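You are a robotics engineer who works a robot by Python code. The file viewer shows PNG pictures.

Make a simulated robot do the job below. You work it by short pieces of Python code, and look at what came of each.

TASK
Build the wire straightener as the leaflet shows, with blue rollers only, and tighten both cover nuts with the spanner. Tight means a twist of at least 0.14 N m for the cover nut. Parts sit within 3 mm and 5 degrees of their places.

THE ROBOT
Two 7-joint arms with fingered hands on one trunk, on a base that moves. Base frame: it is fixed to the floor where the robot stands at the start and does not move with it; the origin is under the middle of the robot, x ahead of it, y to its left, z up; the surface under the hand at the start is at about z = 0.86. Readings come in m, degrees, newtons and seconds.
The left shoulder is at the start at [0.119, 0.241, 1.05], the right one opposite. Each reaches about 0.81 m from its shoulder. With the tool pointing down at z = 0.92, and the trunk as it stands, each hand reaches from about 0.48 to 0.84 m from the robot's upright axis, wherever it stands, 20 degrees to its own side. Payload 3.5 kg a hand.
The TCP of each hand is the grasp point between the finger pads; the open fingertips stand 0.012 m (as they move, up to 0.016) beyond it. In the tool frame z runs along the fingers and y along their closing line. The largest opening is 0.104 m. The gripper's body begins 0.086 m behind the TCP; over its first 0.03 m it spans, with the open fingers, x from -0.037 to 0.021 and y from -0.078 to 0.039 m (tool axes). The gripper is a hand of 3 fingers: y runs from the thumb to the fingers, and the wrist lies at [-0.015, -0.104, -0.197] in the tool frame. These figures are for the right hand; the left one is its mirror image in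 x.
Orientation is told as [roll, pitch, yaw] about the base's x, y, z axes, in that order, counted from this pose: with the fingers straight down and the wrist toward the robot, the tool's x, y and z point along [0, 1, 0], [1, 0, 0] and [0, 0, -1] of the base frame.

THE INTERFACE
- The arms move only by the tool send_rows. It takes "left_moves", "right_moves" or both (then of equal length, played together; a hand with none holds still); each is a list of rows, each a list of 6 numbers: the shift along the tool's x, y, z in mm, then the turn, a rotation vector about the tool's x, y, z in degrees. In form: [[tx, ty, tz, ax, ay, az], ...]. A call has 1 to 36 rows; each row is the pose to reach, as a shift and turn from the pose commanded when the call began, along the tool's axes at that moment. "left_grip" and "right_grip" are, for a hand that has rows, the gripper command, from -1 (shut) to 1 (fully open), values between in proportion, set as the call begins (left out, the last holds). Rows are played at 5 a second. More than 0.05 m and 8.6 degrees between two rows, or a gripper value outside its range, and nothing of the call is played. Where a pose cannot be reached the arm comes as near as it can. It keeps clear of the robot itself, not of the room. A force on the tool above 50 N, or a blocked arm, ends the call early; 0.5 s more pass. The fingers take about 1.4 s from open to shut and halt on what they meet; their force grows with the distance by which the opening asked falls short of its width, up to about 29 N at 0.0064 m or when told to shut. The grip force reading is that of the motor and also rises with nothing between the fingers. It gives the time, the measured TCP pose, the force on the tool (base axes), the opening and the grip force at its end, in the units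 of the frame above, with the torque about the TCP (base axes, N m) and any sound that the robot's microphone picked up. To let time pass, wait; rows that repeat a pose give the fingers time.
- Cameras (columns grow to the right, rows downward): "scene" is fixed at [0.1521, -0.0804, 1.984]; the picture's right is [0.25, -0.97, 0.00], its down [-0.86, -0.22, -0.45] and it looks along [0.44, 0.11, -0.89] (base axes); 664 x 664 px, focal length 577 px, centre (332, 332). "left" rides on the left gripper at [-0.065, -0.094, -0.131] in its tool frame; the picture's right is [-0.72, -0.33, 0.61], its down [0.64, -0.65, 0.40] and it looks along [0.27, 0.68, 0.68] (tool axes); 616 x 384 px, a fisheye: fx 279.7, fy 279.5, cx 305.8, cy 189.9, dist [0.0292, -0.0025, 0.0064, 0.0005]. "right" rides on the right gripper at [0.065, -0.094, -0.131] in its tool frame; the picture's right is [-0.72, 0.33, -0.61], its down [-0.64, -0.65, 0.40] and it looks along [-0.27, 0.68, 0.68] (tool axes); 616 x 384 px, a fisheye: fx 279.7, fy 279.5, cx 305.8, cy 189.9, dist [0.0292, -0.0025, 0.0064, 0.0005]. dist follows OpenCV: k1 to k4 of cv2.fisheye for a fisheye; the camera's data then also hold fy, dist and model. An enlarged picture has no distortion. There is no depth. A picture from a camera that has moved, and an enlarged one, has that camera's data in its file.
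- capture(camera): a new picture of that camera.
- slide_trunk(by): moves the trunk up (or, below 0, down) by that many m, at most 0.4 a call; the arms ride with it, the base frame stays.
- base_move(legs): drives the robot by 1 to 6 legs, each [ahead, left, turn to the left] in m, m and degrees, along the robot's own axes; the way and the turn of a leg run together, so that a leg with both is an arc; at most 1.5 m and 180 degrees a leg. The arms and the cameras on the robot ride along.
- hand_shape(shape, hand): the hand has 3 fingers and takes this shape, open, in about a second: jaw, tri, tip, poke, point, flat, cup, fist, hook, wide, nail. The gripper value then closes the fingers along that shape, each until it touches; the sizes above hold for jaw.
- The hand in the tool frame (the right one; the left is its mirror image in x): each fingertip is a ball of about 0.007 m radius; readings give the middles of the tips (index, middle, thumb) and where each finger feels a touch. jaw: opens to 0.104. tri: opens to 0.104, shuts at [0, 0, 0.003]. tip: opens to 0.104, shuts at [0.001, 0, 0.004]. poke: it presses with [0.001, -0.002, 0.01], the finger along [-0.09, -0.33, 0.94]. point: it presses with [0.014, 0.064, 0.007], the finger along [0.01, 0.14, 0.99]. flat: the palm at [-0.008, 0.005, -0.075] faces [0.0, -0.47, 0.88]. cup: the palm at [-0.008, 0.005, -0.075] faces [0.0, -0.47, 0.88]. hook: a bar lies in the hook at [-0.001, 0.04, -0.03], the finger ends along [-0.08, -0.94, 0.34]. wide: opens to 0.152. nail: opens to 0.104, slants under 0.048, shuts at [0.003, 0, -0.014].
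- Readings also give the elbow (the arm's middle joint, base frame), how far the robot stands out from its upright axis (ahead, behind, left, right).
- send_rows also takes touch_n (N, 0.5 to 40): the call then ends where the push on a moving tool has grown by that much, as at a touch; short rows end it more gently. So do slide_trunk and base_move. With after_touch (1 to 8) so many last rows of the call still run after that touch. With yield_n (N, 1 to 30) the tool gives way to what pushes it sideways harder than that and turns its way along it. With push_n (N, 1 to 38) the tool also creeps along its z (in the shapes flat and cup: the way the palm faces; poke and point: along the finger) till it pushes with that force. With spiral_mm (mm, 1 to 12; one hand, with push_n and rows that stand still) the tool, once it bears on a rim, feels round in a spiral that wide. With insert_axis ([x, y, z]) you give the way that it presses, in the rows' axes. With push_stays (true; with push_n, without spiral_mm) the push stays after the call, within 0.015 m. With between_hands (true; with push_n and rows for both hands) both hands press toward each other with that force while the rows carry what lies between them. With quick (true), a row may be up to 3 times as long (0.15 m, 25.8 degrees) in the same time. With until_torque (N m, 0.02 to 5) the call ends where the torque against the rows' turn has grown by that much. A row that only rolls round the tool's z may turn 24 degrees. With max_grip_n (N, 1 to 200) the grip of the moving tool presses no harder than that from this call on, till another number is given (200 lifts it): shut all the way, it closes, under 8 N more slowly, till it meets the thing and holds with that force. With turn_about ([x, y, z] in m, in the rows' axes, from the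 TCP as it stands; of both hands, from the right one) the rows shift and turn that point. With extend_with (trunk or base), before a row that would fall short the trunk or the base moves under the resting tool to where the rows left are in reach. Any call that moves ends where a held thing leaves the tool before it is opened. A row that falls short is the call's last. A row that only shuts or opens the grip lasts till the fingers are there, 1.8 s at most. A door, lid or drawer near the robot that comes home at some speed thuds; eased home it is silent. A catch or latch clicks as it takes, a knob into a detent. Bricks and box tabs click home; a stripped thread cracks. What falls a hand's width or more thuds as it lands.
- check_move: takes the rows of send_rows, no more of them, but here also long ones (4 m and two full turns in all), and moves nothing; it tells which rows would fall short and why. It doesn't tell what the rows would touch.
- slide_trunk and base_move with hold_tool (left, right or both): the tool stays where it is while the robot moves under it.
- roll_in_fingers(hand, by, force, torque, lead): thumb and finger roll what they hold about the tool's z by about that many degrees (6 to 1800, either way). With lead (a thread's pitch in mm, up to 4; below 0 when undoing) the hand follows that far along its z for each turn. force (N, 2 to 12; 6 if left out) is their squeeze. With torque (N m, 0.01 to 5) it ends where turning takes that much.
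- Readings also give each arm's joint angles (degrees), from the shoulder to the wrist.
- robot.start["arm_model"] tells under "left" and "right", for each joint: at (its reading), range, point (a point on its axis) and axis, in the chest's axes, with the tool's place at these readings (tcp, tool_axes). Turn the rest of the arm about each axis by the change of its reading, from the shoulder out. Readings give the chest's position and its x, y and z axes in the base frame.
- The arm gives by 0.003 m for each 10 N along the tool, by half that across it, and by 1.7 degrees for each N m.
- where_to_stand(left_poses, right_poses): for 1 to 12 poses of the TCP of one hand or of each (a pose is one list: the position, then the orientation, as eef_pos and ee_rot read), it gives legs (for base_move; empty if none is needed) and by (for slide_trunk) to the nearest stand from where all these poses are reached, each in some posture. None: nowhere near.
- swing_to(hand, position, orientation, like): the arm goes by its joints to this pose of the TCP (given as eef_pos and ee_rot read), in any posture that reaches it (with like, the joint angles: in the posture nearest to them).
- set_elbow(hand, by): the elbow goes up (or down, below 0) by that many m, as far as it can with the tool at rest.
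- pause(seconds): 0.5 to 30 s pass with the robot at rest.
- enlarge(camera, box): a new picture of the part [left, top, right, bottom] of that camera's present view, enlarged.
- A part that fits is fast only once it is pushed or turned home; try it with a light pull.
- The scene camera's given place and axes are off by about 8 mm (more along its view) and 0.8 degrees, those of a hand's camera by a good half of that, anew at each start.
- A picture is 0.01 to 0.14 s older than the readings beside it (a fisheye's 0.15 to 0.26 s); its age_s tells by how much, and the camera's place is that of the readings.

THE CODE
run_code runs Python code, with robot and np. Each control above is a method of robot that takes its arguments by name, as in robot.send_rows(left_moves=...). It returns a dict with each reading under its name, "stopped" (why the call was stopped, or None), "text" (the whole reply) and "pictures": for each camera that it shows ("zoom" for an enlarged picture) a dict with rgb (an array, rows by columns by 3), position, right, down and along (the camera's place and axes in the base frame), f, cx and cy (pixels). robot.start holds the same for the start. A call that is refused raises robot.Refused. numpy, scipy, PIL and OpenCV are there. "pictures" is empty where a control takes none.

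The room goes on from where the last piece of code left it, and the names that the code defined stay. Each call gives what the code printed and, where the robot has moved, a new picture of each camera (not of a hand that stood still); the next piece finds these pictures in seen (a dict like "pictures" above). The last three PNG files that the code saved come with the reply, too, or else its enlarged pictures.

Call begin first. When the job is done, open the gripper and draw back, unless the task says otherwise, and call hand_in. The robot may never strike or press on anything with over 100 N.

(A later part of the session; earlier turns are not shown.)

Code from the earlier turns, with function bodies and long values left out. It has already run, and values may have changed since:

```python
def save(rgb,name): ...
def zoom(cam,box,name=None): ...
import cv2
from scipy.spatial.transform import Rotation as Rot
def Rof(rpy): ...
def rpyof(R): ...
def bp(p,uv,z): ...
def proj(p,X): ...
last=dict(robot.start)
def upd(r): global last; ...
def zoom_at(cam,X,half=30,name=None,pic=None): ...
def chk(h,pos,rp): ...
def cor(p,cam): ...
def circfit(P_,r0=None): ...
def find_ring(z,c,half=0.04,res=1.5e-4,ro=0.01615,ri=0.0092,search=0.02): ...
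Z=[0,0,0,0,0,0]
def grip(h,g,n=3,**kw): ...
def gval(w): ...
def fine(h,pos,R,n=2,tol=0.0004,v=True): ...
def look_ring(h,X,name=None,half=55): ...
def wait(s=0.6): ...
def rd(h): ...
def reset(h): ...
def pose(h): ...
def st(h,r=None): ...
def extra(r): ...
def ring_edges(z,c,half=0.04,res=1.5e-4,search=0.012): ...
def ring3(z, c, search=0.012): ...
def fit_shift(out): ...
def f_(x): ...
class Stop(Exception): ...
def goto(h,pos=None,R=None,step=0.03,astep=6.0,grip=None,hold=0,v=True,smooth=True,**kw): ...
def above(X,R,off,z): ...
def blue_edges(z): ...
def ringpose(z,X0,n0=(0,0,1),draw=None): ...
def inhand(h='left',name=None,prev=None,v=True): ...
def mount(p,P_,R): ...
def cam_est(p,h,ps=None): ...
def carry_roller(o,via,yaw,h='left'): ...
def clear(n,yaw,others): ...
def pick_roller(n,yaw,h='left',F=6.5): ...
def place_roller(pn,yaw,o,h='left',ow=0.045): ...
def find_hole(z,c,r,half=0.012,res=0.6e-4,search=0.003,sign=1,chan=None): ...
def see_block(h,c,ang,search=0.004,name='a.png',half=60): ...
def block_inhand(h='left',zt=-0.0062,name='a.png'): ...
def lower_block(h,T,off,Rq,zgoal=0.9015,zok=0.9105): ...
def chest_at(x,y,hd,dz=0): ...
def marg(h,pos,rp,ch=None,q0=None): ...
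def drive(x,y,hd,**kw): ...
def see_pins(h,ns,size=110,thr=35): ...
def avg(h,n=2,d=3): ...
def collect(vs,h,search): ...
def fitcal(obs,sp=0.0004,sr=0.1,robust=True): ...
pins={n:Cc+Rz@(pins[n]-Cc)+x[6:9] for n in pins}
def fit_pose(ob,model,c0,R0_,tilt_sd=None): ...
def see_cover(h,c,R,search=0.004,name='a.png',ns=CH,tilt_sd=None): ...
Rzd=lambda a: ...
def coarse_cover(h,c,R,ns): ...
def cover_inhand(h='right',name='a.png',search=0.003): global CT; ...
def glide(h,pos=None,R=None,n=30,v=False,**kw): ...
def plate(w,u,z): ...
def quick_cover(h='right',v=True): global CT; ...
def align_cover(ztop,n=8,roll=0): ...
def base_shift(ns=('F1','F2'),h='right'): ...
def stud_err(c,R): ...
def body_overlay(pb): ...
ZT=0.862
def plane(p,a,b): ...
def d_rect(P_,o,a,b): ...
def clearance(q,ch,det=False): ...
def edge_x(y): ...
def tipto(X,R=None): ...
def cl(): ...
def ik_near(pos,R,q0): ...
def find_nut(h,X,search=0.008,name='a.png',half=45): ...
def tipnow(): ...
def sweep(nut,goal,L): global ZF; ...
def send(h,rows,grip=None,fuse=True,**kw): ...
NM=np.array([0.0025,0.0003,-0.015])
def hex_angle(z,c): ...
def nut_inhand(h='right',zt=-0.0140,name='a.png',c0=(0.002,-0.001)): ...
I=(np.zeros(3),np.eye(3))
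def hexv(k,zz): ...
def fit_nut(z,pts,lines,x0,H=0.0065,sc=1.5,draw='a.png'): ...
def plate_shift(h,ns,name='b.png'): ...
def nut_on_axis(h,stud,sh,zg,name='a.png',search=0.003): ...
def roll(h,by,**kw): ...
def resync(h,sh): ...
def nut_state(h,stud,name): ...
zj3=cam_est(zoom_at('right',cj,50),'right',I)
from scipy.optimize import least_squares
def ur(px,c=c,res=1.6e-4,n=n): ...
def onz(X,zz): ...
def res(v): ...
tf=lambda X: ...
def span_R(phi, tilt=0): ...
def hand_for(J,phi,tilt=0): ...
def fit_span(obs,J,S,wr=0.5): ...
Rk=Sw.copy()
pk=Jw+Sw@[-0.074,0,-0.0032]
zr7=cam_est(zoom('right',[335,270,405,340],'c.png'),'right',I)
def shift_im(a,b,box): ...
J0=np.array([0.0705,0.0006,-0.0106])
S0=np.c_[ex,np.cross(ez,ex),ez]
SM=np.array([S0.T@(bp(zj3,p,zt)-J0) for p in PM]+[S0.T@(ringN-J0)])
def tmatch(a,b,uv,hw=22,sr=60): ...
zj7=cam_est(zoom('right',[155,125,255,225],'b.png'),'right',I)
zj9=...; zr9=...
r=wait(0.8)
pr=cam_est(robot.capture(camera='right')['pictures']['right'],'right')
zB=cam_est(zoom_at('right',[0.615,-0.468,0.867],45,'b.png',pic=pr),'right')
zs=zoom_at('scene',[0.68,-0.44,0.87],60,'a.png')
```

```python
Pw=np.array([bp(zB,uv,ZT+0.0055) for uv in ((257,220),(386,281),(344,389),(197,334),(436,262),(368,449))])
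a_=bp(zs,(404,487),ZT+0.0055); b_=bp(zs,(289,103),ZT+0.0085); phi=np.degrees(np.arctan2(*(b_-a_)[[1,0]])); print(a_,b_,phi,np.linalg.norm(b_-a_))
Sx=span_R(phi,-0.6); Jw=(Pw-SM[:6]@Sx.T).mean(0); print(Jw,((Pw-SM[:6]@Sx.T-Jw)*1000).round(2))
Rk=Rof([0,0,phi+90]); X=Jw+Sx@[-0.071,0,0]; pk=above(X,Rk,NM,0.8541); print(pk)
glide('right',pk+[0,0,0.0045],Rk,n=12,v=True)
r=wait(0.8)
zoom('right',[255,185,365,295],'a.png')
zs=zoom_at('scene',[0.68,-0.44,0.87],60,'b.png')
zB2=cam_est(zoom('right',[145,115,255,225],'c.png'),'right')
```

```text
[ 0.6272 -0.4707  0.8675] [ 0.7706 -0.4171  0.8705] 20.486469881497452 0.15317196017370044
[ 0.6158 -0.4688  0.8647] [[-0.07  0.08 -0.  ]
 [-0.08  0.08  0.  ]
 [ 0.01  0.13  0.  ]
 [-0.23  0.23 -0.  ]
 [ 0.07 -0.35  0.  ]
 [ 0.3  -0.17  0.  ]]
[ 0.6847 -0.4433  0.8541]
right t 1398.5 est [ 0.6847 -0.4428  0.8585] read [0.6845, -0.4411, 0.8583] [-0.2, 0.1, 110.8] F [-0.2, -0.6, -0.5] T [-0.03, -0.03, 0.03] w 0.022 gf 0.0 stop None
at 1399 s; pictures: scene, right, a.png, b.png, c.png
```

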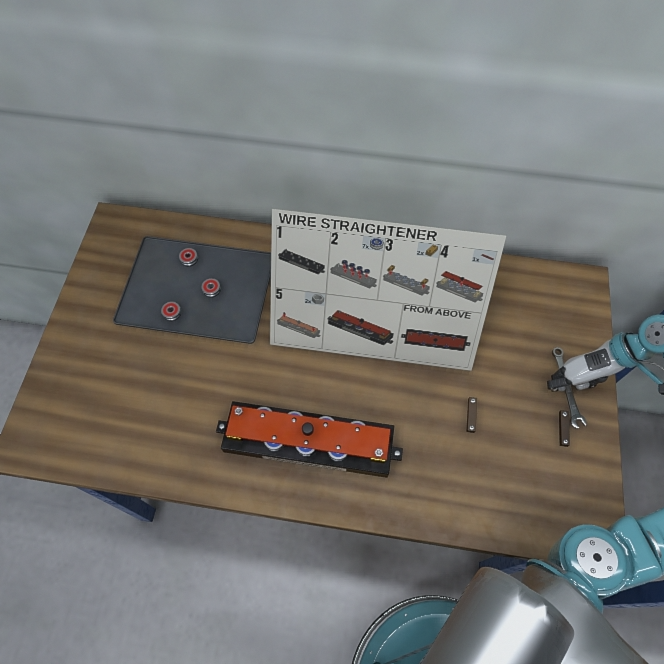

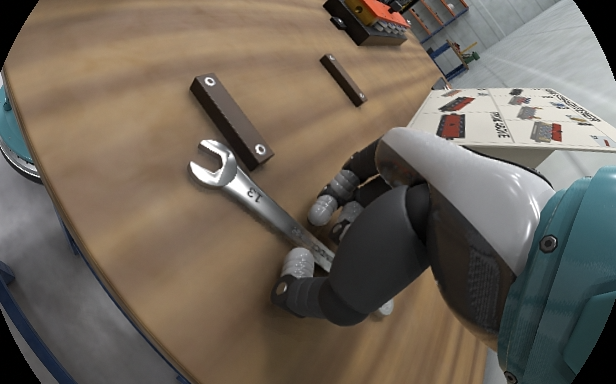

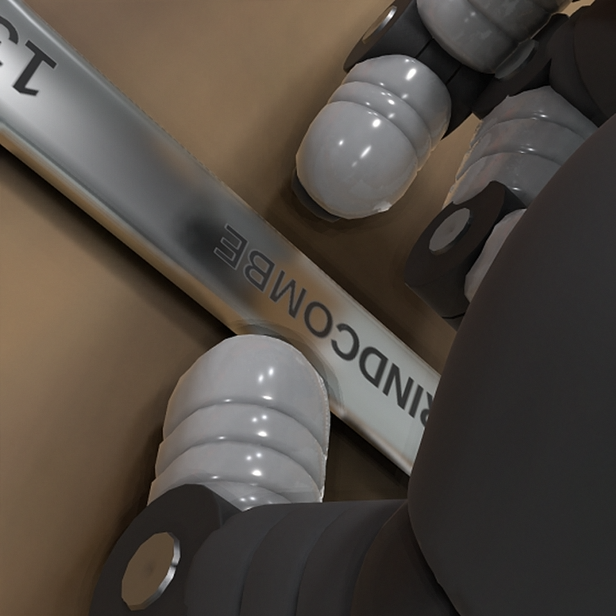

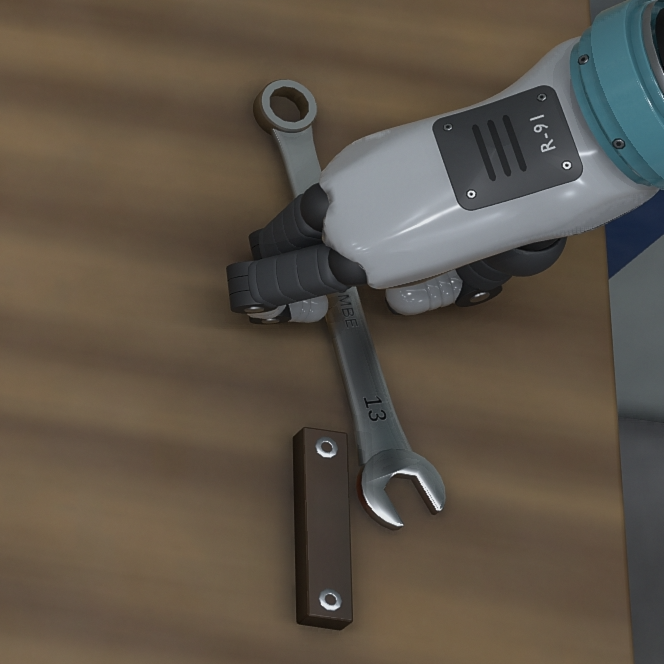

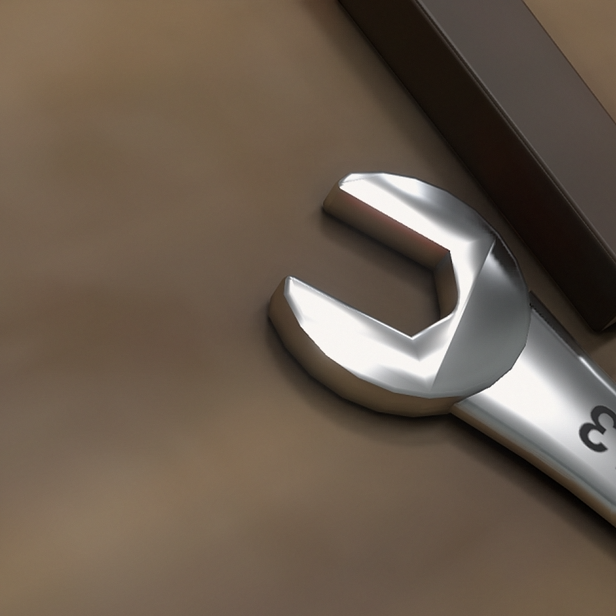

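```python
r=send('right',[Z]*5,push_n=3); st('right'); print(r.get('right_touch'))
r=send('right',[Z]*8,-1,push_n=3,max_grip_n=5); st('right'); print(r.get('right_touch'),r['right_fingertips'])
r=wait(1.0); print(r['right_mean force'],r.get('right_touch'),r['right_width'],r['right_gripper_force'],r['right_fingertips'])
zj6=cam_est(zoom('right',[150,115,250,215],'a.png'),'right',I)
zoom('right',[255,185,365,295],'b.png');
```

```text
right t 1400.5 est [ 0.6854 -0.4424  0.8536] read [0.6854, -0.4424, 0.8536] [-0.2, 0.1, 110.8] F [0.3, 0.3, 0.0] T [0.04, -0.01, 0.01] w 0.022 gf 0.1 stop None
None
right t 1403.5 est [ 0.6849 -0.4428  0.8541] read [0.6849, -0.4428, 0.8541] [-0.2, 0.1, 110.6] F [0.4, 0.1, 3.8] T [-0.02, 0.0, 0.0] w 0.0086 gf 5.2 stop None
[[0.0032, 0.0061, -0.0095], None, [0.0032, -0.0079, -0.0109]] [[0.0041, 0.0114, -0.0137], [-0.0089, -0.0033, -0.0574], [0.0024, -0.0129, -0.015]]
[0.64, -0.16, 3.01] [[0.0036, 0.0057, -0.0107], None, [0.0034, -0.0085, -0.011]] 0.0086 4.5 [[0.0041, 0.0114, -0.0137], [-0.0089, -0.0033, -0.0574], [0.0024, -0.0129, -0.015]]
at 1405 s; pictures: scene, right, a.png, b.png
```

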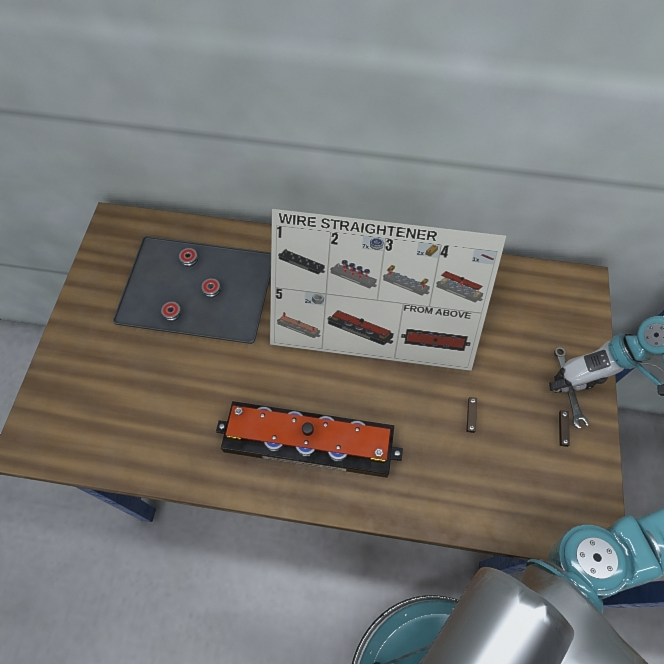

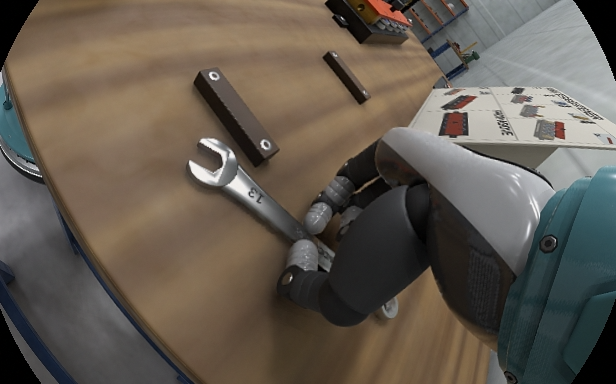

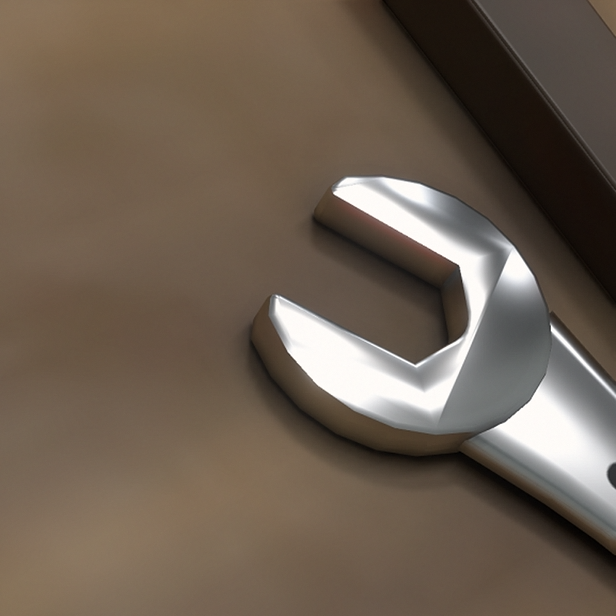

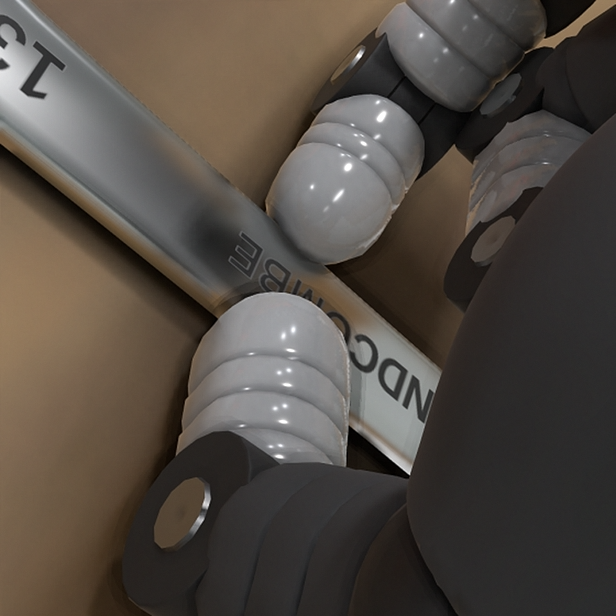

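```python
reset('right'); p,R=pose('right'); pick2=(p.copy(),R.copy())
zr6=cam_est(zoom('right',[350,270,420,340]),'right',I)
goto('right',p+[0,0,0.007],R,step=0.002,smooth=False)
KP=((337,193),(459,266),(415,365),(273,297),(510,252))
for k in range(7):
    r=wait(1 if k==0 else 5)
    zj9=cam_est(zoom('right',[150,115,250,215]),'right',I); zr9=cam_est(zoom('right',[350,270,420,340]),'right',I)
    print([[round(float(a),1) for a in tmatch(zj6,zj9,uv)[0]-uv] for uv in KP],r['right_width'],r['right_gripper_force'],r['right_mean force'],r.get('right_touch'))
save(zj9['rgb'],'a.png'); save(zr9['rgb'],'b.png'); zoom('right',[255,185,365,295],'c.png');
```

```text
right t 1405.7 est [ 0.6855 -0.4427  0.8603] read [0.686, -0.4427, 0.8596] [-0.2, 0.1, 110.6] F [-0.6, -0.4, -1.0] T [-0.01, 0.0, 0.05] w 0.0084 gf 5.5 stop None
[[-22.9, 31.7], [-19.6, 24.6], [-25.8, 27.1], [-20.0, 34.8], [-10.0, 29.8]] 0.0084 4.8 [-0.02, -0.24, -0.71] [[0.0026, 0.0056, -0.0099], None, [0.002, -0.0078, -0.0083]]
[[-3.1, 10.9], [-4.8, 5.9], [-15.7, 7.4], [-6.8, 9.0], [4.8, 11.2]] 0.0082 5.3 [0.03, 0.06, -0.8] [[0.0026, 0.0051, -0.01], None, [0.0023, -0.0082, -0.0092]]
[[-3.3, 10.4], [-4.3, 6.0], [-15.7, 7.2], [-6.2, 9.1], [5.2, 10.7]] 0.0082 5.0 [-0.03, 0.03, -0.52] [[0.0016, 0.0046, -0.01], None, [0.0024, -0.0082, -0.0091]]
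[[-16.4, 30.9], [-15.5, 24.3], [-19.7, 23.8], [-15.4, 30.5], [-8.9, 29.0]] 0.0077 5.2 [0.09, 0.07, -0.57] [[0.0022, 0.0048, -0.0094], None, [0.0005, -0.0083, -0.0094]]
[[-11.9, 21.1], [-12.9, 15.1], [-18.0, 13.8], [-12.3, 19.0], [-6.2, 21.5]] 0.0077 4.8 [-0.02, -0.03, -0.7] [[0.0015, 0.0052, -0.0109], None, [0.0027, -0.0077, -0.009]]
[[-17.1, 12.3], [-15.2, 8.9], [-29.1, 26.8], [-27.5, 26.0], [-13.8, -10.4]] 0.0071 4.7 [0.07, 0.05, -0.61] [[0.0025, 0.0029, -0.0108], None, [-0.0002, -0.0088, -0.0069]]
[[-38.4, 36.8], [-32.2, 29.1], [-36.6, 40.3], [-36.5, 48.3], [-58.4, 17.3]] 0.0062 5.4 [0.13, 0.12, -0.61] [[0.0017, 0.0051, -0.0098], None, [0.0001, -0.0082, -0.0082]]
at 1437 s; pictures: scene, right, a.png, b.png, c.png
```

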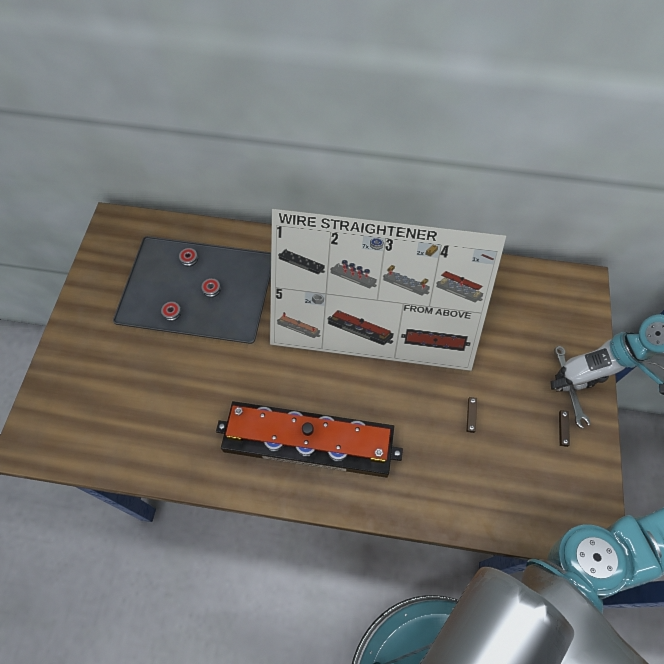

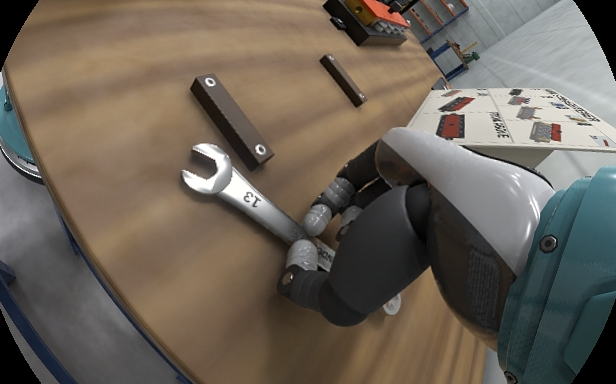

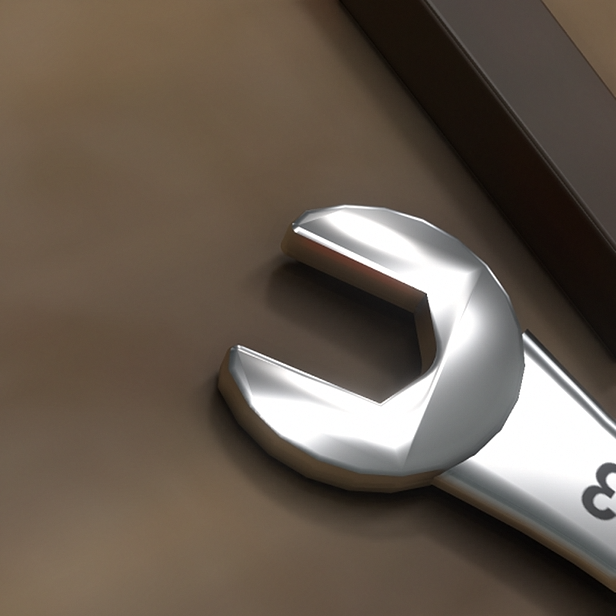

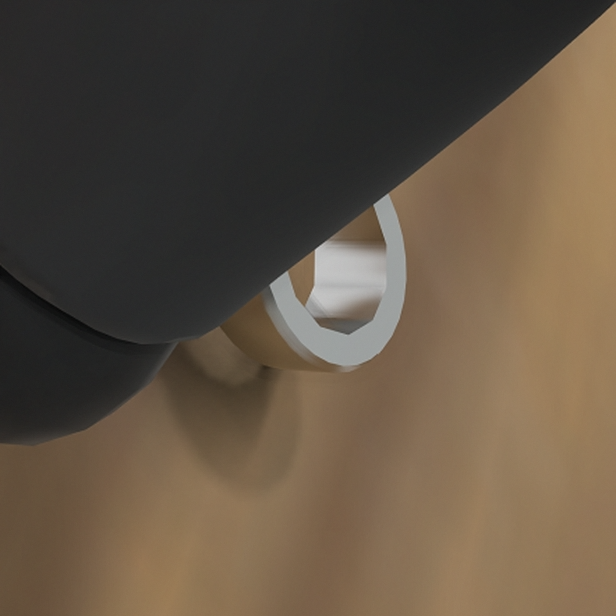

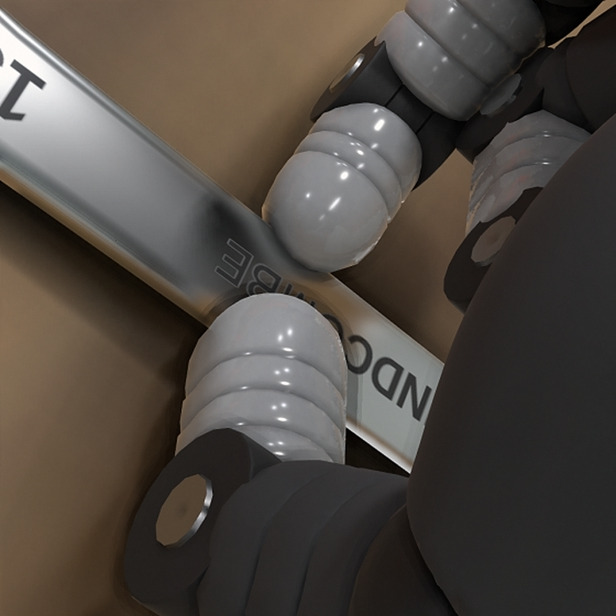

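```python
p,R=pose('right')
goto('right',p+[0,0,-0.003],R,step=0.002,smooth=False,v=False)
grip('right',-1,n=4,max_grip_n=8)
goto('right',p+[0,0,0.001],R,step=0.002,smooth=False,v=False)
r=wait(1.5)
zj7=cam_est(zoom('right',[140,115,250,225],'a.png'),'right',I); zr7=cam_est(zoom('right',[350,270,420,340]),'right',I)
for k in range(8):
    r=wait(7)
    zj9=cam_est(zoom('right',[140,115,250,225]),'right',I); zr9=cam_est(zoom('right',[350,270,420,340]),'right',I)
    print(shift_im(zj7,zj9,(280,200,520,450)),shift_im(zr7,zr9,(250,230,420,400)),r['right_width'],r['right_gripper_force'],r['right_mean force'],r.get('right_touch'))
save(zj9['rgb'],'b.png'); zoom('right',[255,185,365,295],'c.png');
```

```text
grip -1 w 0.0063 gf 8.2 [[0.0044, 0.0082, -0.0137], [-0.0088, -0.0032, -0.0582], [0.003, -0.0136, -0.0149]] {'right_touch': [[0.0023, 0.0038, -0.0113], None, [0.0, -0.0068, -0.0083]]} None
(3, -11, 0.988) (-5, 12, 0.9) 0.0062 7.6 [0.0, -0.07, -0.71] [[0.0026, 0.0039, -0.0102], None, [-0.0004, -0.0072, -0.0071]]
(3, -11, 0.988) (-5, 13, 0.893) 0.0062 7.6 [0.04, -0.08, -0.6] [[0.0033, 0.004, -0.0113], None, [-0.0005, -0.0081, -0.007]]
(-2, 2, 0.996) (2, -6, 0.95) 0.0062 7.6 [-0.04, 0.09, -0.56] [[0.0031, 0.0042, -0.0115], None, [-0.0001, -0.0076, -0.0077]]
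(9, -18, 0.793) (2, 31, 0.724) 0.0059 8.5 [0.02, -0.02, -0.6] [[0.0013, 0.0047, -0.009], None, [0.0, -0.008, -0.0084]]
(-2, -3, 0.914) (-13, 6, 0.9) 0.0058 7.9 [0.07, 0.0, -0.5] [[0.0034, 0.0038, -0.0122], None, [0.0026, -0.0094, -0.0073]]
(-5, 3, 0.894) (16, -15, 0.906) 0.0065 8.4 [-0.06, 0.02, -0.62] [[0.0016, 0.005, -0.0113], None, [0.0012, -0.0086, -0.0077]]
(-6, 0, 0.997) (0, -12, 0.875) 0.0062 8.2 [-0.02, 0.03, -0.66] [[0.003, 0.0047, -0.0108], None, [0.0035, -0.008, -0.0087]]
(-6, 0, 0.995) (0, -12, 0.871) 0.0062 7.7 [0.0, -0.1, -0.7] [[0.0031, 0.0051, -0.0109], None, [0.0024, -0.0086, -0.008]]
at 1496 s; pictures: scene, a.png, b.png, c.png
```

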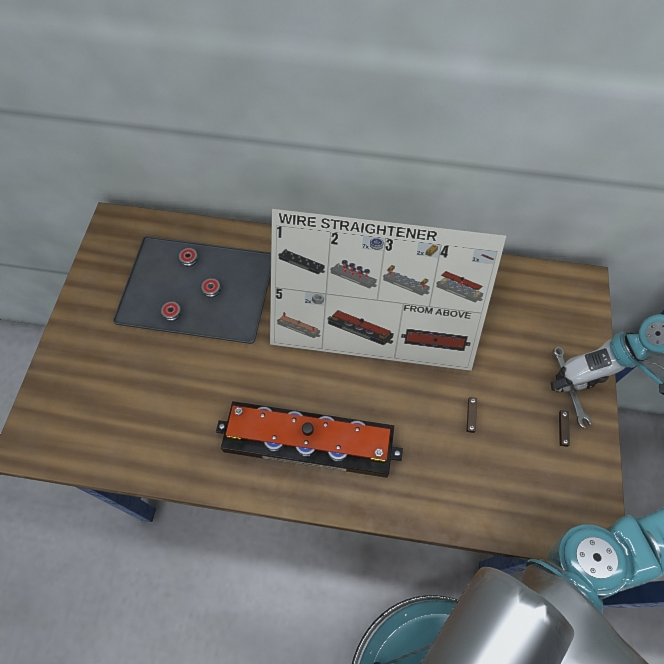

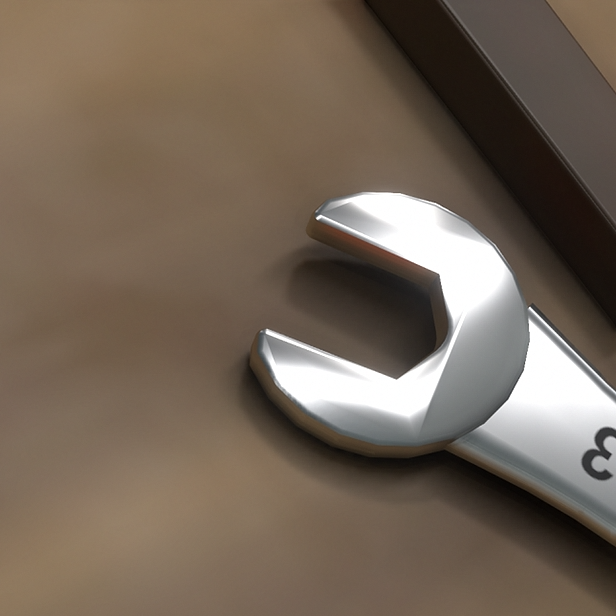

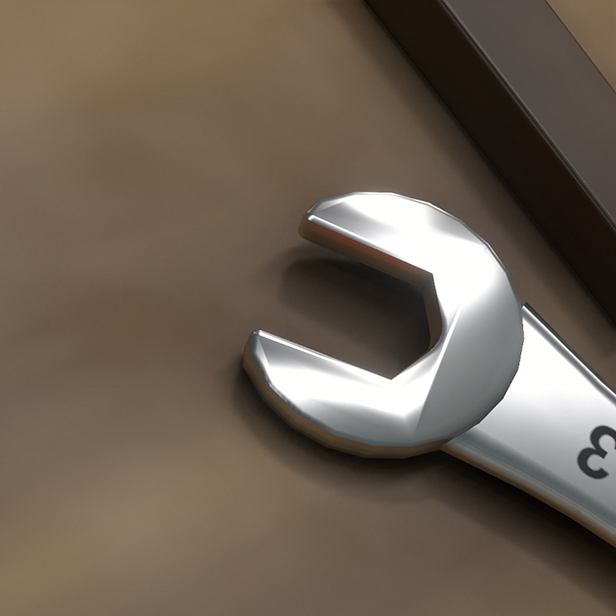

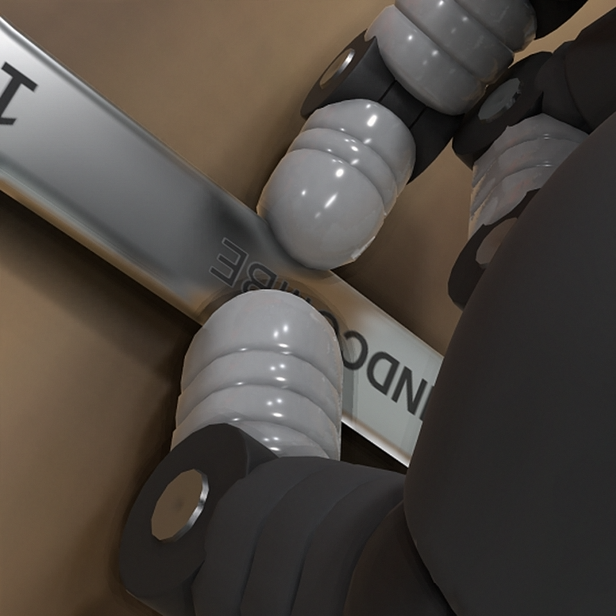

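```python
save(zr9['rgb'],'a.png')
def fit_hand(zj,pts,prior=(0.002,-0.0020,-0.0092),zr=None,ring=None,w=3):
    def res(v):
        Sx=Rot.from_rotvec(v[:3]).as_matrix(); J=v[3:]; out=[]
        for k,uv in pts.items(): out+=list(proj(zj,J+Sx@SM[k])-uv)
        if ring is not None: out+=list((proj(zr,J+Sx@SM[6])-ring)*0.3)
        t=(prior[0]-J[0])/Sx[0,0]; c=J+t*Sx[:,0]
        return np.r_[out,(c[1:]-prior[1:])*1000*w]
    s=least_squares(res,[-0.3,0,0,0.074,-0.004,-0.009]); print(' resid',s.fun.round(1),'J',s.x[3:].round(4),'rot',np.degrees(s.x[:3]).round(1))
    return s.x[3:],Rot.from_rotvec(s.x[:3]).as_matrix()
Jt,St=fit_hand(zj9,{0:(309,218),1:(433,274),2:(392,379),3:(258,331)})
print(proj(zr9,Jt+St@SM[6]))
for nm,stands in (('studR',[(-0.025,-0.37,40),(0.04,-0.44,55),(-0.06,-0.25,25),(-0.09,-0.05,0),(0.0,-0.5,55),(-0.05,-0.4,45),(0.0,-0.4,50),(-0.03,-0.3,45)]),('studL',[(0.04,-0.37,55),(0.0,-0.2,45),(0.0,-0.25,55),(0.0,-0.3,55),(-0.03,-0.1,35),(-0.03,-0.3,45),(0,-0.4,50)])):
    for sd in stands:
        ch=chest_at(*sd); out=[]
        for phi in (17,0,-20,-42,-60,-80):
            pp,RR=hand_for(np.r_[pins[nm][:2],0.922],phi); out.append(marg('right',pp,rpyof(RR),ch,q0=[85,100,-70,106,112,-80,-40])[0])
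        print(nm,sd,out)
```

```text
resid [ 1.2  0.4 -1.8 -1.   1.6 -1.5 -0.7  1.5 -1.4  0.6] J [ 0.0741 -0.0086 -0.0076] rot [-10.1  -0.7  -4.9]
[313.7672 212.9434]
studR (-0.025, -0.37, 40) [38, 40, 38, 32, 27, 22]
studR (0.04, -0.44, 55) [39, 38, 28, 21, 17, 17]
studR (-0.06, -0.25, 25) [36, 39, 40, 35, 28, 24]
studR (-0.09, -0.05, 0) [28, 34, 39, 40, 38, 33]
studR (0.0, -0.5, 55) [38, 39, 36, 30, 24, 20]
studR (-0.05, -0.4, 45) [37, 39, 38, 32, 26, 21]
studR (0.0, -0.4, 50) [39, 39, 32, 23, 19, 17]
studR (-0.03, -0.3, 45) [38, 35, 26, 16, 11, 7]
studL (0.04, -0.37, 55) [-1, 27, 37, 32, 27, 21]
studL (0.0, -0.2, 45) [38, 40, 38, 33, 27, 23]
studL (0.0, -0.25, 55) [38, 39, 37, 31, 25, 20]
studL (0.0, -0.3, 55) [37, 39, 38, 32, 27, 21]
studL (-0.03, -0.1, 35) [37, 40, 39, 34, 29, 24]
studL (-0.03, -0.3, 45) [-1, -1, 32, 35, 30, 24]
studL (0, -0.4, 50) [-1, -1, -1, 17, 20, 16]
at 1496 s; pictures: a.png
```

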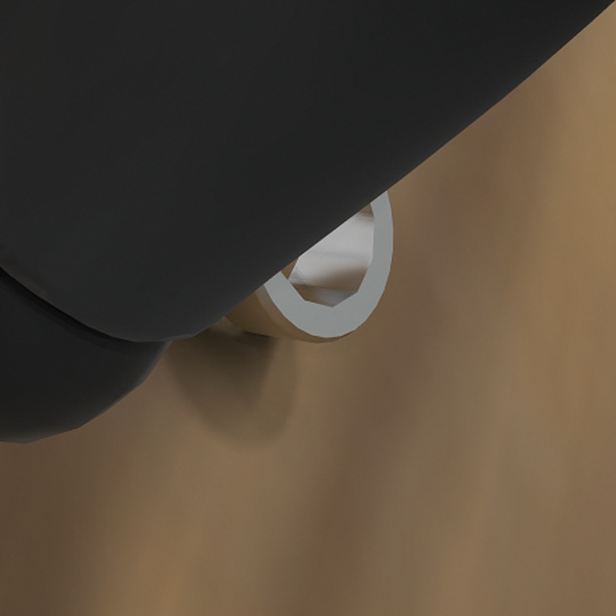

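```python
SM=np.vstack([SM[:7],SM[1]+[0,0,0.0055]])
print(proj(zj3,J0+S0@SM[7]))
def crop(z,box,k,name):
    l,t,rr,b=box; im=cv2.resize(z['rgb'][t:b,l:rr],None,fx=k,fy=k,interpolation=cv2.INTER_CUBIC); im=(255*(im/255.)**0.7).astype(np.uint8); save(im,name)
crop(zj3,(160,230,480,550),2.5,'a.png')
crop(zj9,(220,170,540,490),2.5,'b.png')
```

```text
[363.8908 362.7113]
at 1496 s; pictures: a.png, b.png
```

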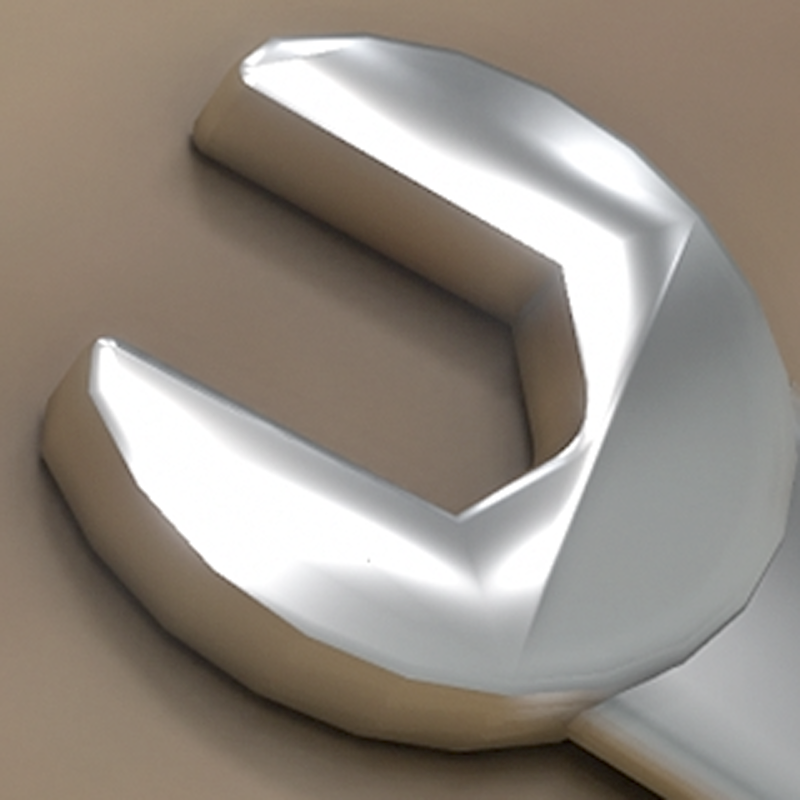

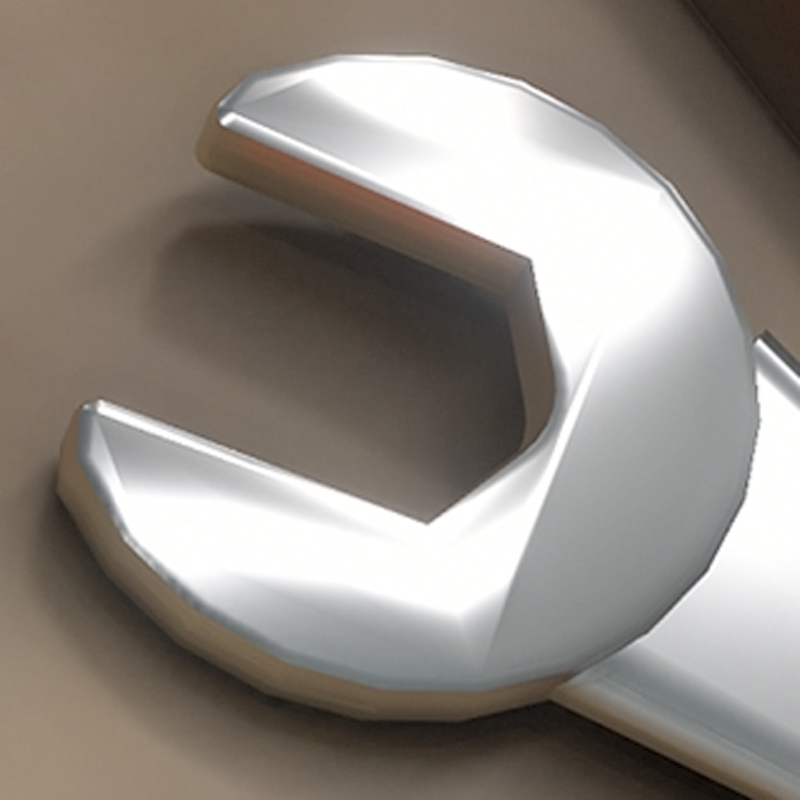

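```python
SM[7]=SM[1]+[0,0,0.0051]
Jt,St=fit_hand(zj9,{0:(309,218),1:(432,274),2:(391.5,379),3:(259,331),7:(422,290)})
ch=chest_at(*last['robot x, y, heading'])
for phi in (17,0,-20,-42,-60):
    pp,RR=hand_for(np.r_[pins['studR'][:2],0.922],phi); print(phi,marg('right',pp,rpyof(RR),ch,q0=last['right_joint angles']),chk('right',pp.round(4),rpyof(RR).round(1)))
print({k:np.round(v,4) for k,v in pins.items()})
```

```text
resid [ 2.1  1.1 -0.5 -0.9  1.6 -1.8 -1.5  1.7 -1.5 -0.6 -1.2  0.4] J [ 0.0742 -0.0079 -0.0067] rot [-11.2  -1.4  -4.5]
[ 0.5136 -0.0755  0.9126] [  1.   11.3 102.6] every row is in reach
17 (33, array([108.,  57., -78., 111.,  92., -77.,  10.])) True
[ 0.517  -0.0972  0.9126] [ 1.  11.3 85.6] every row is in reach
0 (25, array([110.,  62., -79., 119.,  86., -79.,  31.])) True
[ 0.5127 -0.1226  0.9126] [ 1.  11.3 65.6] every row is in reach
-20 (16, array([109.,  64., -77., 128.,  80., -86.,  56.])) True
[ 0.4982 -0.147   0.9126] [ 1.  11.3 43.6] every row is in reach
-42 (9, array([122.,  64., -90., 135.,  80., -92.,  85.])) True
[ 0.4802 -0.1617  0.9126] [ 1.  11.3 25.6] right hand would fall short: row 1 (row 1: joint 4 at its end (1 is at the shoulder); short by 0.136 m and 33.0 degrees; another posture of the arm reaches the last pose; with extend_with the robot looks for a place from which the
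-60 (5, array([130.,  59., -98., 139.,  84., -98., 111.])) False
{'B1': array([0.4596, 0.1301, 0.9181]), 'B2': array([0.4653, 0.0703, 0.9181]), 'B3': array([0.4711, 0.0106, 0.9181]), 'B4': array([ 0.4768, -0.0491,  0.9181]), 'F1': array([0.4237, 0.0965, 0.9181]), 'F2': array([0.4294, 0.0367, 0.9181]), 'F3': array([ 0.4351, -0.023 ,  0.9181]), 'studL': array([0.4551, 0.1752, 0.9274]), 'dowL': array([0.417 , 0.1712, 0.9051]), 'dowR': array([ 0.4805, -0.094 ,  0.9051]), 'studR': array([ 0.4427, -0.0976,  0.9274])}
at 1496 s; pictures: scene
```

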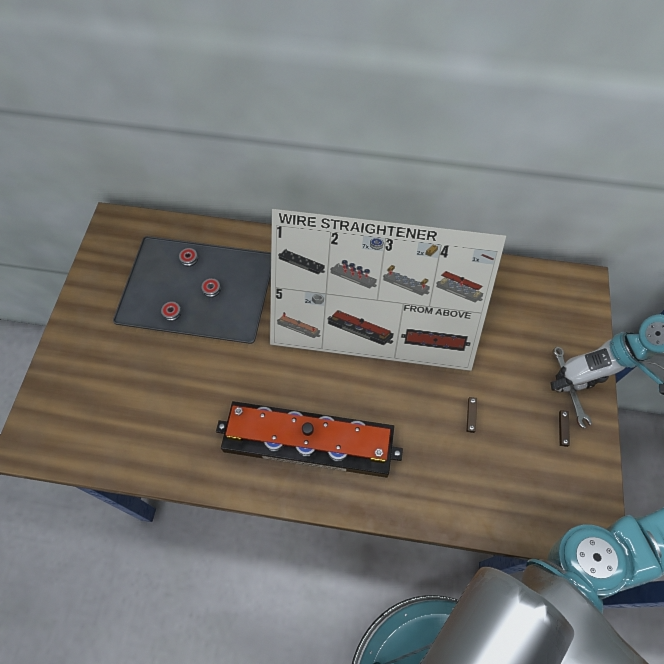

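```python
q0=last['right_joint angles']
for sd in (tuple(last['robot x, y, heading']),(-0.025,-0.37,40),(0.0,-0.4,50),(-0.02,-0.42,48)):
    ch=chest_at(*sd); print(sd)
    for P_ in ((0.685,-0.443,0.89),(0.64,-0.37,0.89),(0.59,-0.30,0.89),(0.56,-0.22,0.90),(0.55,-0.15,0.92),(0.53,-0.07,0.92)):
        print('  ',P_,marg('right',P_,[1,11,103],ch,q0=q0))
```

```text
(0.0579, -0.3979, 57.8)
   (0.685, -0.443, 0.89) (28, array([ 92., 119., -74., 103., 120., -80., -61.]))
   (0.64, -0.37, 0.89) (28, array([ 90., 115., -70., 116., 117., -74., -44.]))
   (0.59, -0.3, 0.89) (17, array([ 81., 107., -59., 127., 112., -68., -25.]))
   (0.56, -0.22, 0.9) (18, array([ 82.,  87., -52., 126., 101., -76.,  -6.]))
   (0.55, -0.15, 0.92) (26, array([105.,  72., -72., 118.,  98., -79.,   2.]))
   (0.53, -0.07, 0.92) (37, array([109.,  57., -77., 107.,  94., -78.,   6.]))
(-0.025, -0.37, 40)
   (0.685, -0.443, 0.89) (23, array([102.,  76., -74.,  72., 110., -92., -65.]))
   (0.64, -0.37, 0.89) (29, array([100.,  74., -72.,  87., 108., -86., -49.]))
   (0.59, -0.3, 0.89) (34, array([100.,  69., -73.,  98., 105., -81., -34.]))
   (0.56, -0.22, 0.9) (36, array([104.,  57., -76.,  97., 102., -79., -23.]))
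   (0.55, -0.15, 0.92) (35, array([108.,  44., -78.,  87., 101., -80., -20.]))
   (0.53, -0.07, 0.92) (36, array([109.,  30., -78.,  74.,  97., -79., -18.]))
(0.0, -0.4, 50)
   (0.685, -0.443, 0.89) (33, array([ 61.,  98., -42.,  86., 119., -82., -63.]))
   (0.64, -0.37, 0.89) (37, array([ 48.,  95., -26.,  99., 114., -78., -47.]))
   (0.59, -0.3, 0.89) (35, array([ 87.,  85., -59., 109., 105., -79., -28.]))
   (0.56, -0.22, 0.9) (36, array([101.,  71., -71., 108., 100., -78., -16.]))
   (0.55, -0.15, 0.92) (36, array([107.,  58., -76.,  99.,  99., -79., -11.]))
   (0.53, -0.07, 0.92) (37, array([109.,  43., -78.,  87.,  96., -78.,  -8.]))
(-0.02, -0.42, 48)
   (0.685, -0.443, 0.89) (25, array([ 90.,  86., -62.,  79., 110., -90., -60.]))
   (0.64, -0.37, 0.89) (31, array([ 92.,  82., -64.,  92., 108., -84., -45.]))
   (0.59, -0.3, 0.89) (35, array([ 97.,  76., -69., 101., 104., -80., -30.]))
   (0.56, -0.22, 0.9) (36, array([103.,  63., -74.,  99., 100., -79., -19.]))
   (0.55, -0.15, 0.92) (36, array([108.,  50., -77.,  88.,  99., -79., -16.]))
   (0.53, -0.07, 0.92) (36, array([109.,  35., -78.,  75.,  96., -79., -15.]))
at 1496 s; pictures: none, as the robot has not moved
```

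```python
def held(h='right'):
    t=last.get(h+'_touch'); print('  held w',last[h+'_width'],'gf',last[h+'_gripper_force'],t)
    if not t: raise Stop('lost')
p,R=pose('right')
glide('right',p+[0,0,0.022],R,n=8)
_,Rt=hand_for([0,0,0],17.5)
glide('right',[0.67,-0.38,0.882],Rt,n=14,v=True); held()
drive(-0.025,-0.37,40,hold_tool='right'); held(); cl()
r=wait(0.6)
zj10=cam_est(zoom('right',[140,115,250,225],'a.png'),'right',I); print(shift_im(zj9,zj10,(280,200,520,450)))
```

```text
right t 1501.3 est [ 0.6702 -0.3799  0.8819] read [0.6709, -0.3796, 0.8816] [1.1, 10.9, 103.0] F [0.8, 0.3, -0.4] T [0.0, -0.01, 0.04] w 0.0063 gf 8.0 stop None
  held w 0.0063 gf 8.0 [[0.0032, 0.0054, -0.0112], None, [0.0001, -0.0073, -0.0073]]
base [-0.028, -0.3712, 40.1] None [0.0299, 0.2515, 1.0798] [0.6707, -0.378, 0.8818]
  held w 0.0063 gf 7.8 [[0.0029, 0.0052, -0.0102], None, [0.0009, -0.0081, -0.0068]]
  q [95.8, 70.8, -66.8, 77.6, 105.7, -88.7, -55.0] elbow [0.4912, -0.6083, 1.0377] {'leaf': (np.float64(0.088), 6), 'wall': (np.float64(0.27), 14), 'tab': (np.float64(0.031), 0)} chest [0.0499, -0.307, 1.0547]
(-4, 44, 0.622)
at 1507 s; pictures: scene, right, left, a.png
```

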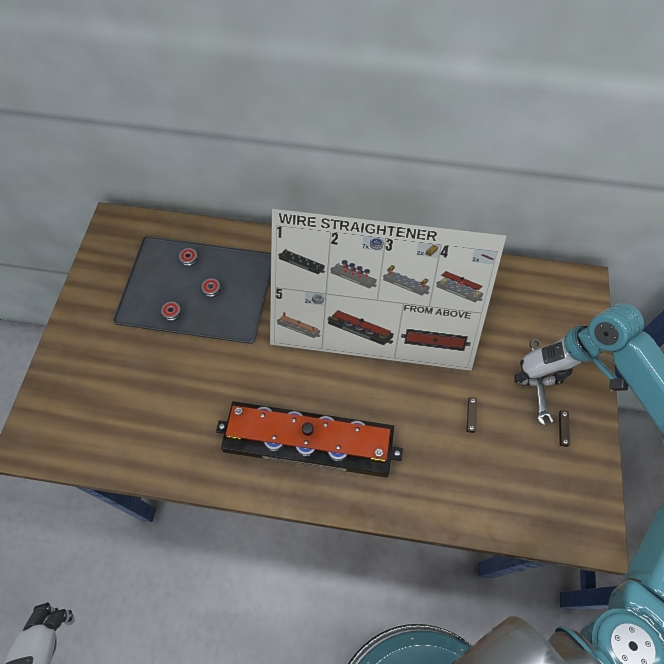

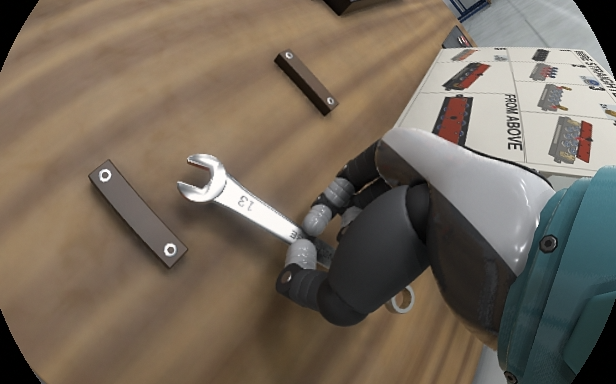

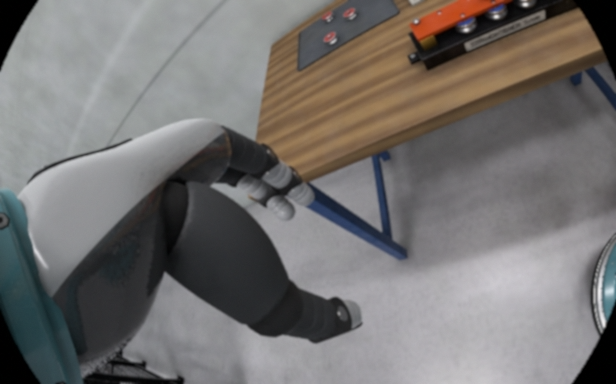

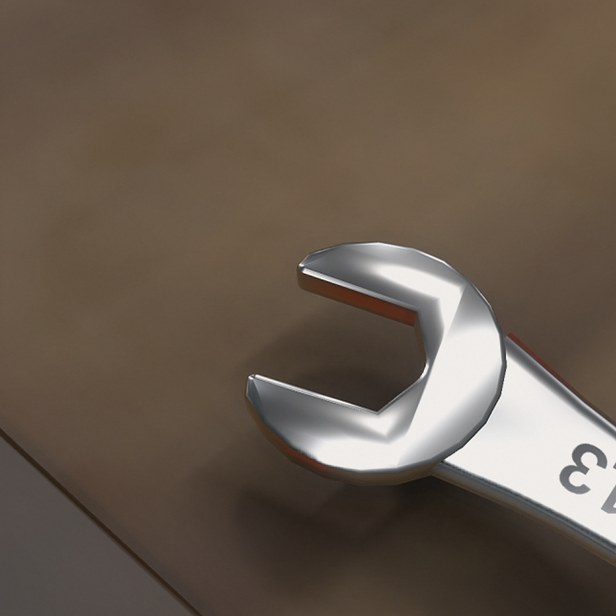

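```python
zr10=cam_est(zoom('right',[365,262,435,332],'a.png'),'right',I)
Jt,St=fit_hand(zj10,{0:(302,268),1:(417,311),2:(378,413),3:(252,377),7:(414,325)})
print(proj(zr10,Jt+St@SM[6]))
p,R=pose('right'); print('jaw',p+R@Jt,'ring',p+R@(Jt+St@[-0.15,0,0]),rpyof(R@St))
zs=zoom_at('scene',[0.68,-0.38,0.89],60,'b.png')
```

```text
resid [-0.7  0.9 -0.3 -1.   1.4 -2.  -0.8  1.2  0.8  0.4 -1.3  1. ] J [ 0.0725 -0.005   0.0046] rot [-17.1 -10.4  -3.7]
[302.9015 284.5295]
jaw [ 0.6012 -0.3998  0.8797] ring [ 0.7429 -0.3566  0.9033] [ -9.1319  -5.6395 107.8591]
at 1507 s; pictures: a.png, b.png
```

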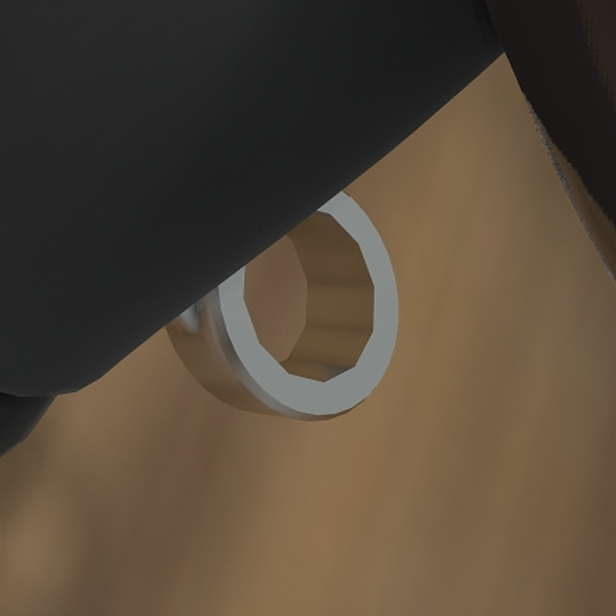

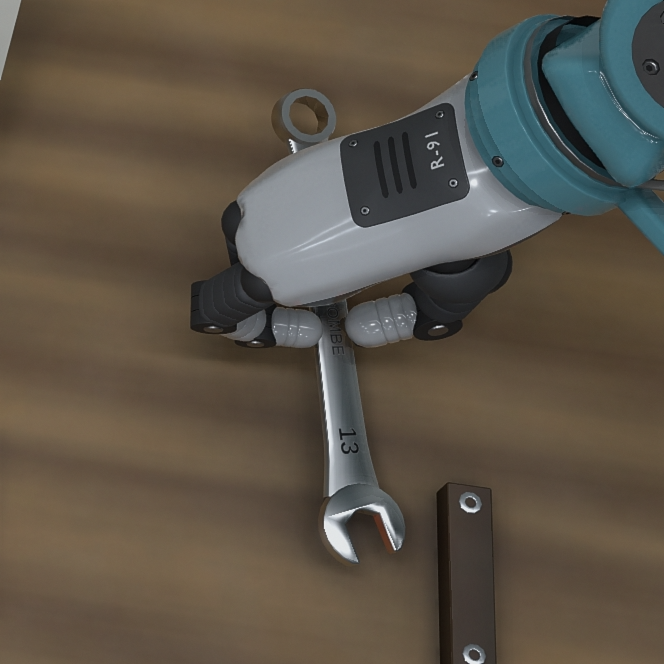

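```python
Rk=Rof([0,0,104])
glide('right',[0.67,-0.376,0.872],Rk,n=8); held()
glide('right',[0.67,-0.376,0.858],Rk,n=8); held()
r=send('right',[Z]*6,push_n=1.5); st('right')
r=send('right',[Z]*5,gval(0.014)); st('right'); reset('right')
p,R=pose('right')
goto('right',p+[0,0,0.002],R,grip=gval(0.022),hold=3)
goto('right',np.r_[p[:2],0.8595],R,step=0.003)
r=wait(0.8); print(r.get('right_touch'))
zB=cam_est(zoom('right',[145,115,255,225],'a.png'),'right')
zC=cam_est(zoom('right',[350,270,420,340],'b.png'),'right')
zs=zoom_at('scene',[0.68,-0.38,0.87],60,'c.png')
```

```text
held w 0.0063 gf 8.5 [[0.0017, 0.0051, -0.0118], None, [0.0022, -0.0079, -0.008]]
  held w 0.0063 gf 8.0 [[0.0027, 0.005, -0.0109], None, [0.002, -0.0084, -0.0081]]
right t 1512.0 est [ 0.6709 -0.3766  0.8587] read [0.6709, -0.3766, 0.8587] [0.1, -0.1, 104.0] F [-0.5, 0.7, 0.7] T [-0.02, 0.01, -0.06] w 0.0065 gf 8.3 stop None
right t 1513.8 est [ 0.6709 -0.3766  0.8587] read [0.671, -0.3767, 0.8584] [0.1, -0.2, 104.0] F [-0.2, 0.4, -0.9] T [-0.02, -0.02, -0.01] w 0.0142 gf 0.1 stop None
right t 1514.7 est [ 0.6709 -0.3758  0.8598] read [0.6708, -0.3748, 0.8591] [0.0, -0.2, 104.0] F [-0.5, 0.4, -0.6] T [0.01, 0.0, -0.03] w 0.0221 gf 0.0 stop None
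right t 1515.2 est [ 0.671  -0.3767  0.8593] read [0.6711, -0.3766, 0.8588] [0.0, -0.2, 104.0] F [-1.0, 0.7, 0.4] T [-0.03, 0.02, 0.0] w 0.0221 gf 0.1 stop None
None
at 1516 s; pictures: scene, right, a.png, b.png, c.png
```

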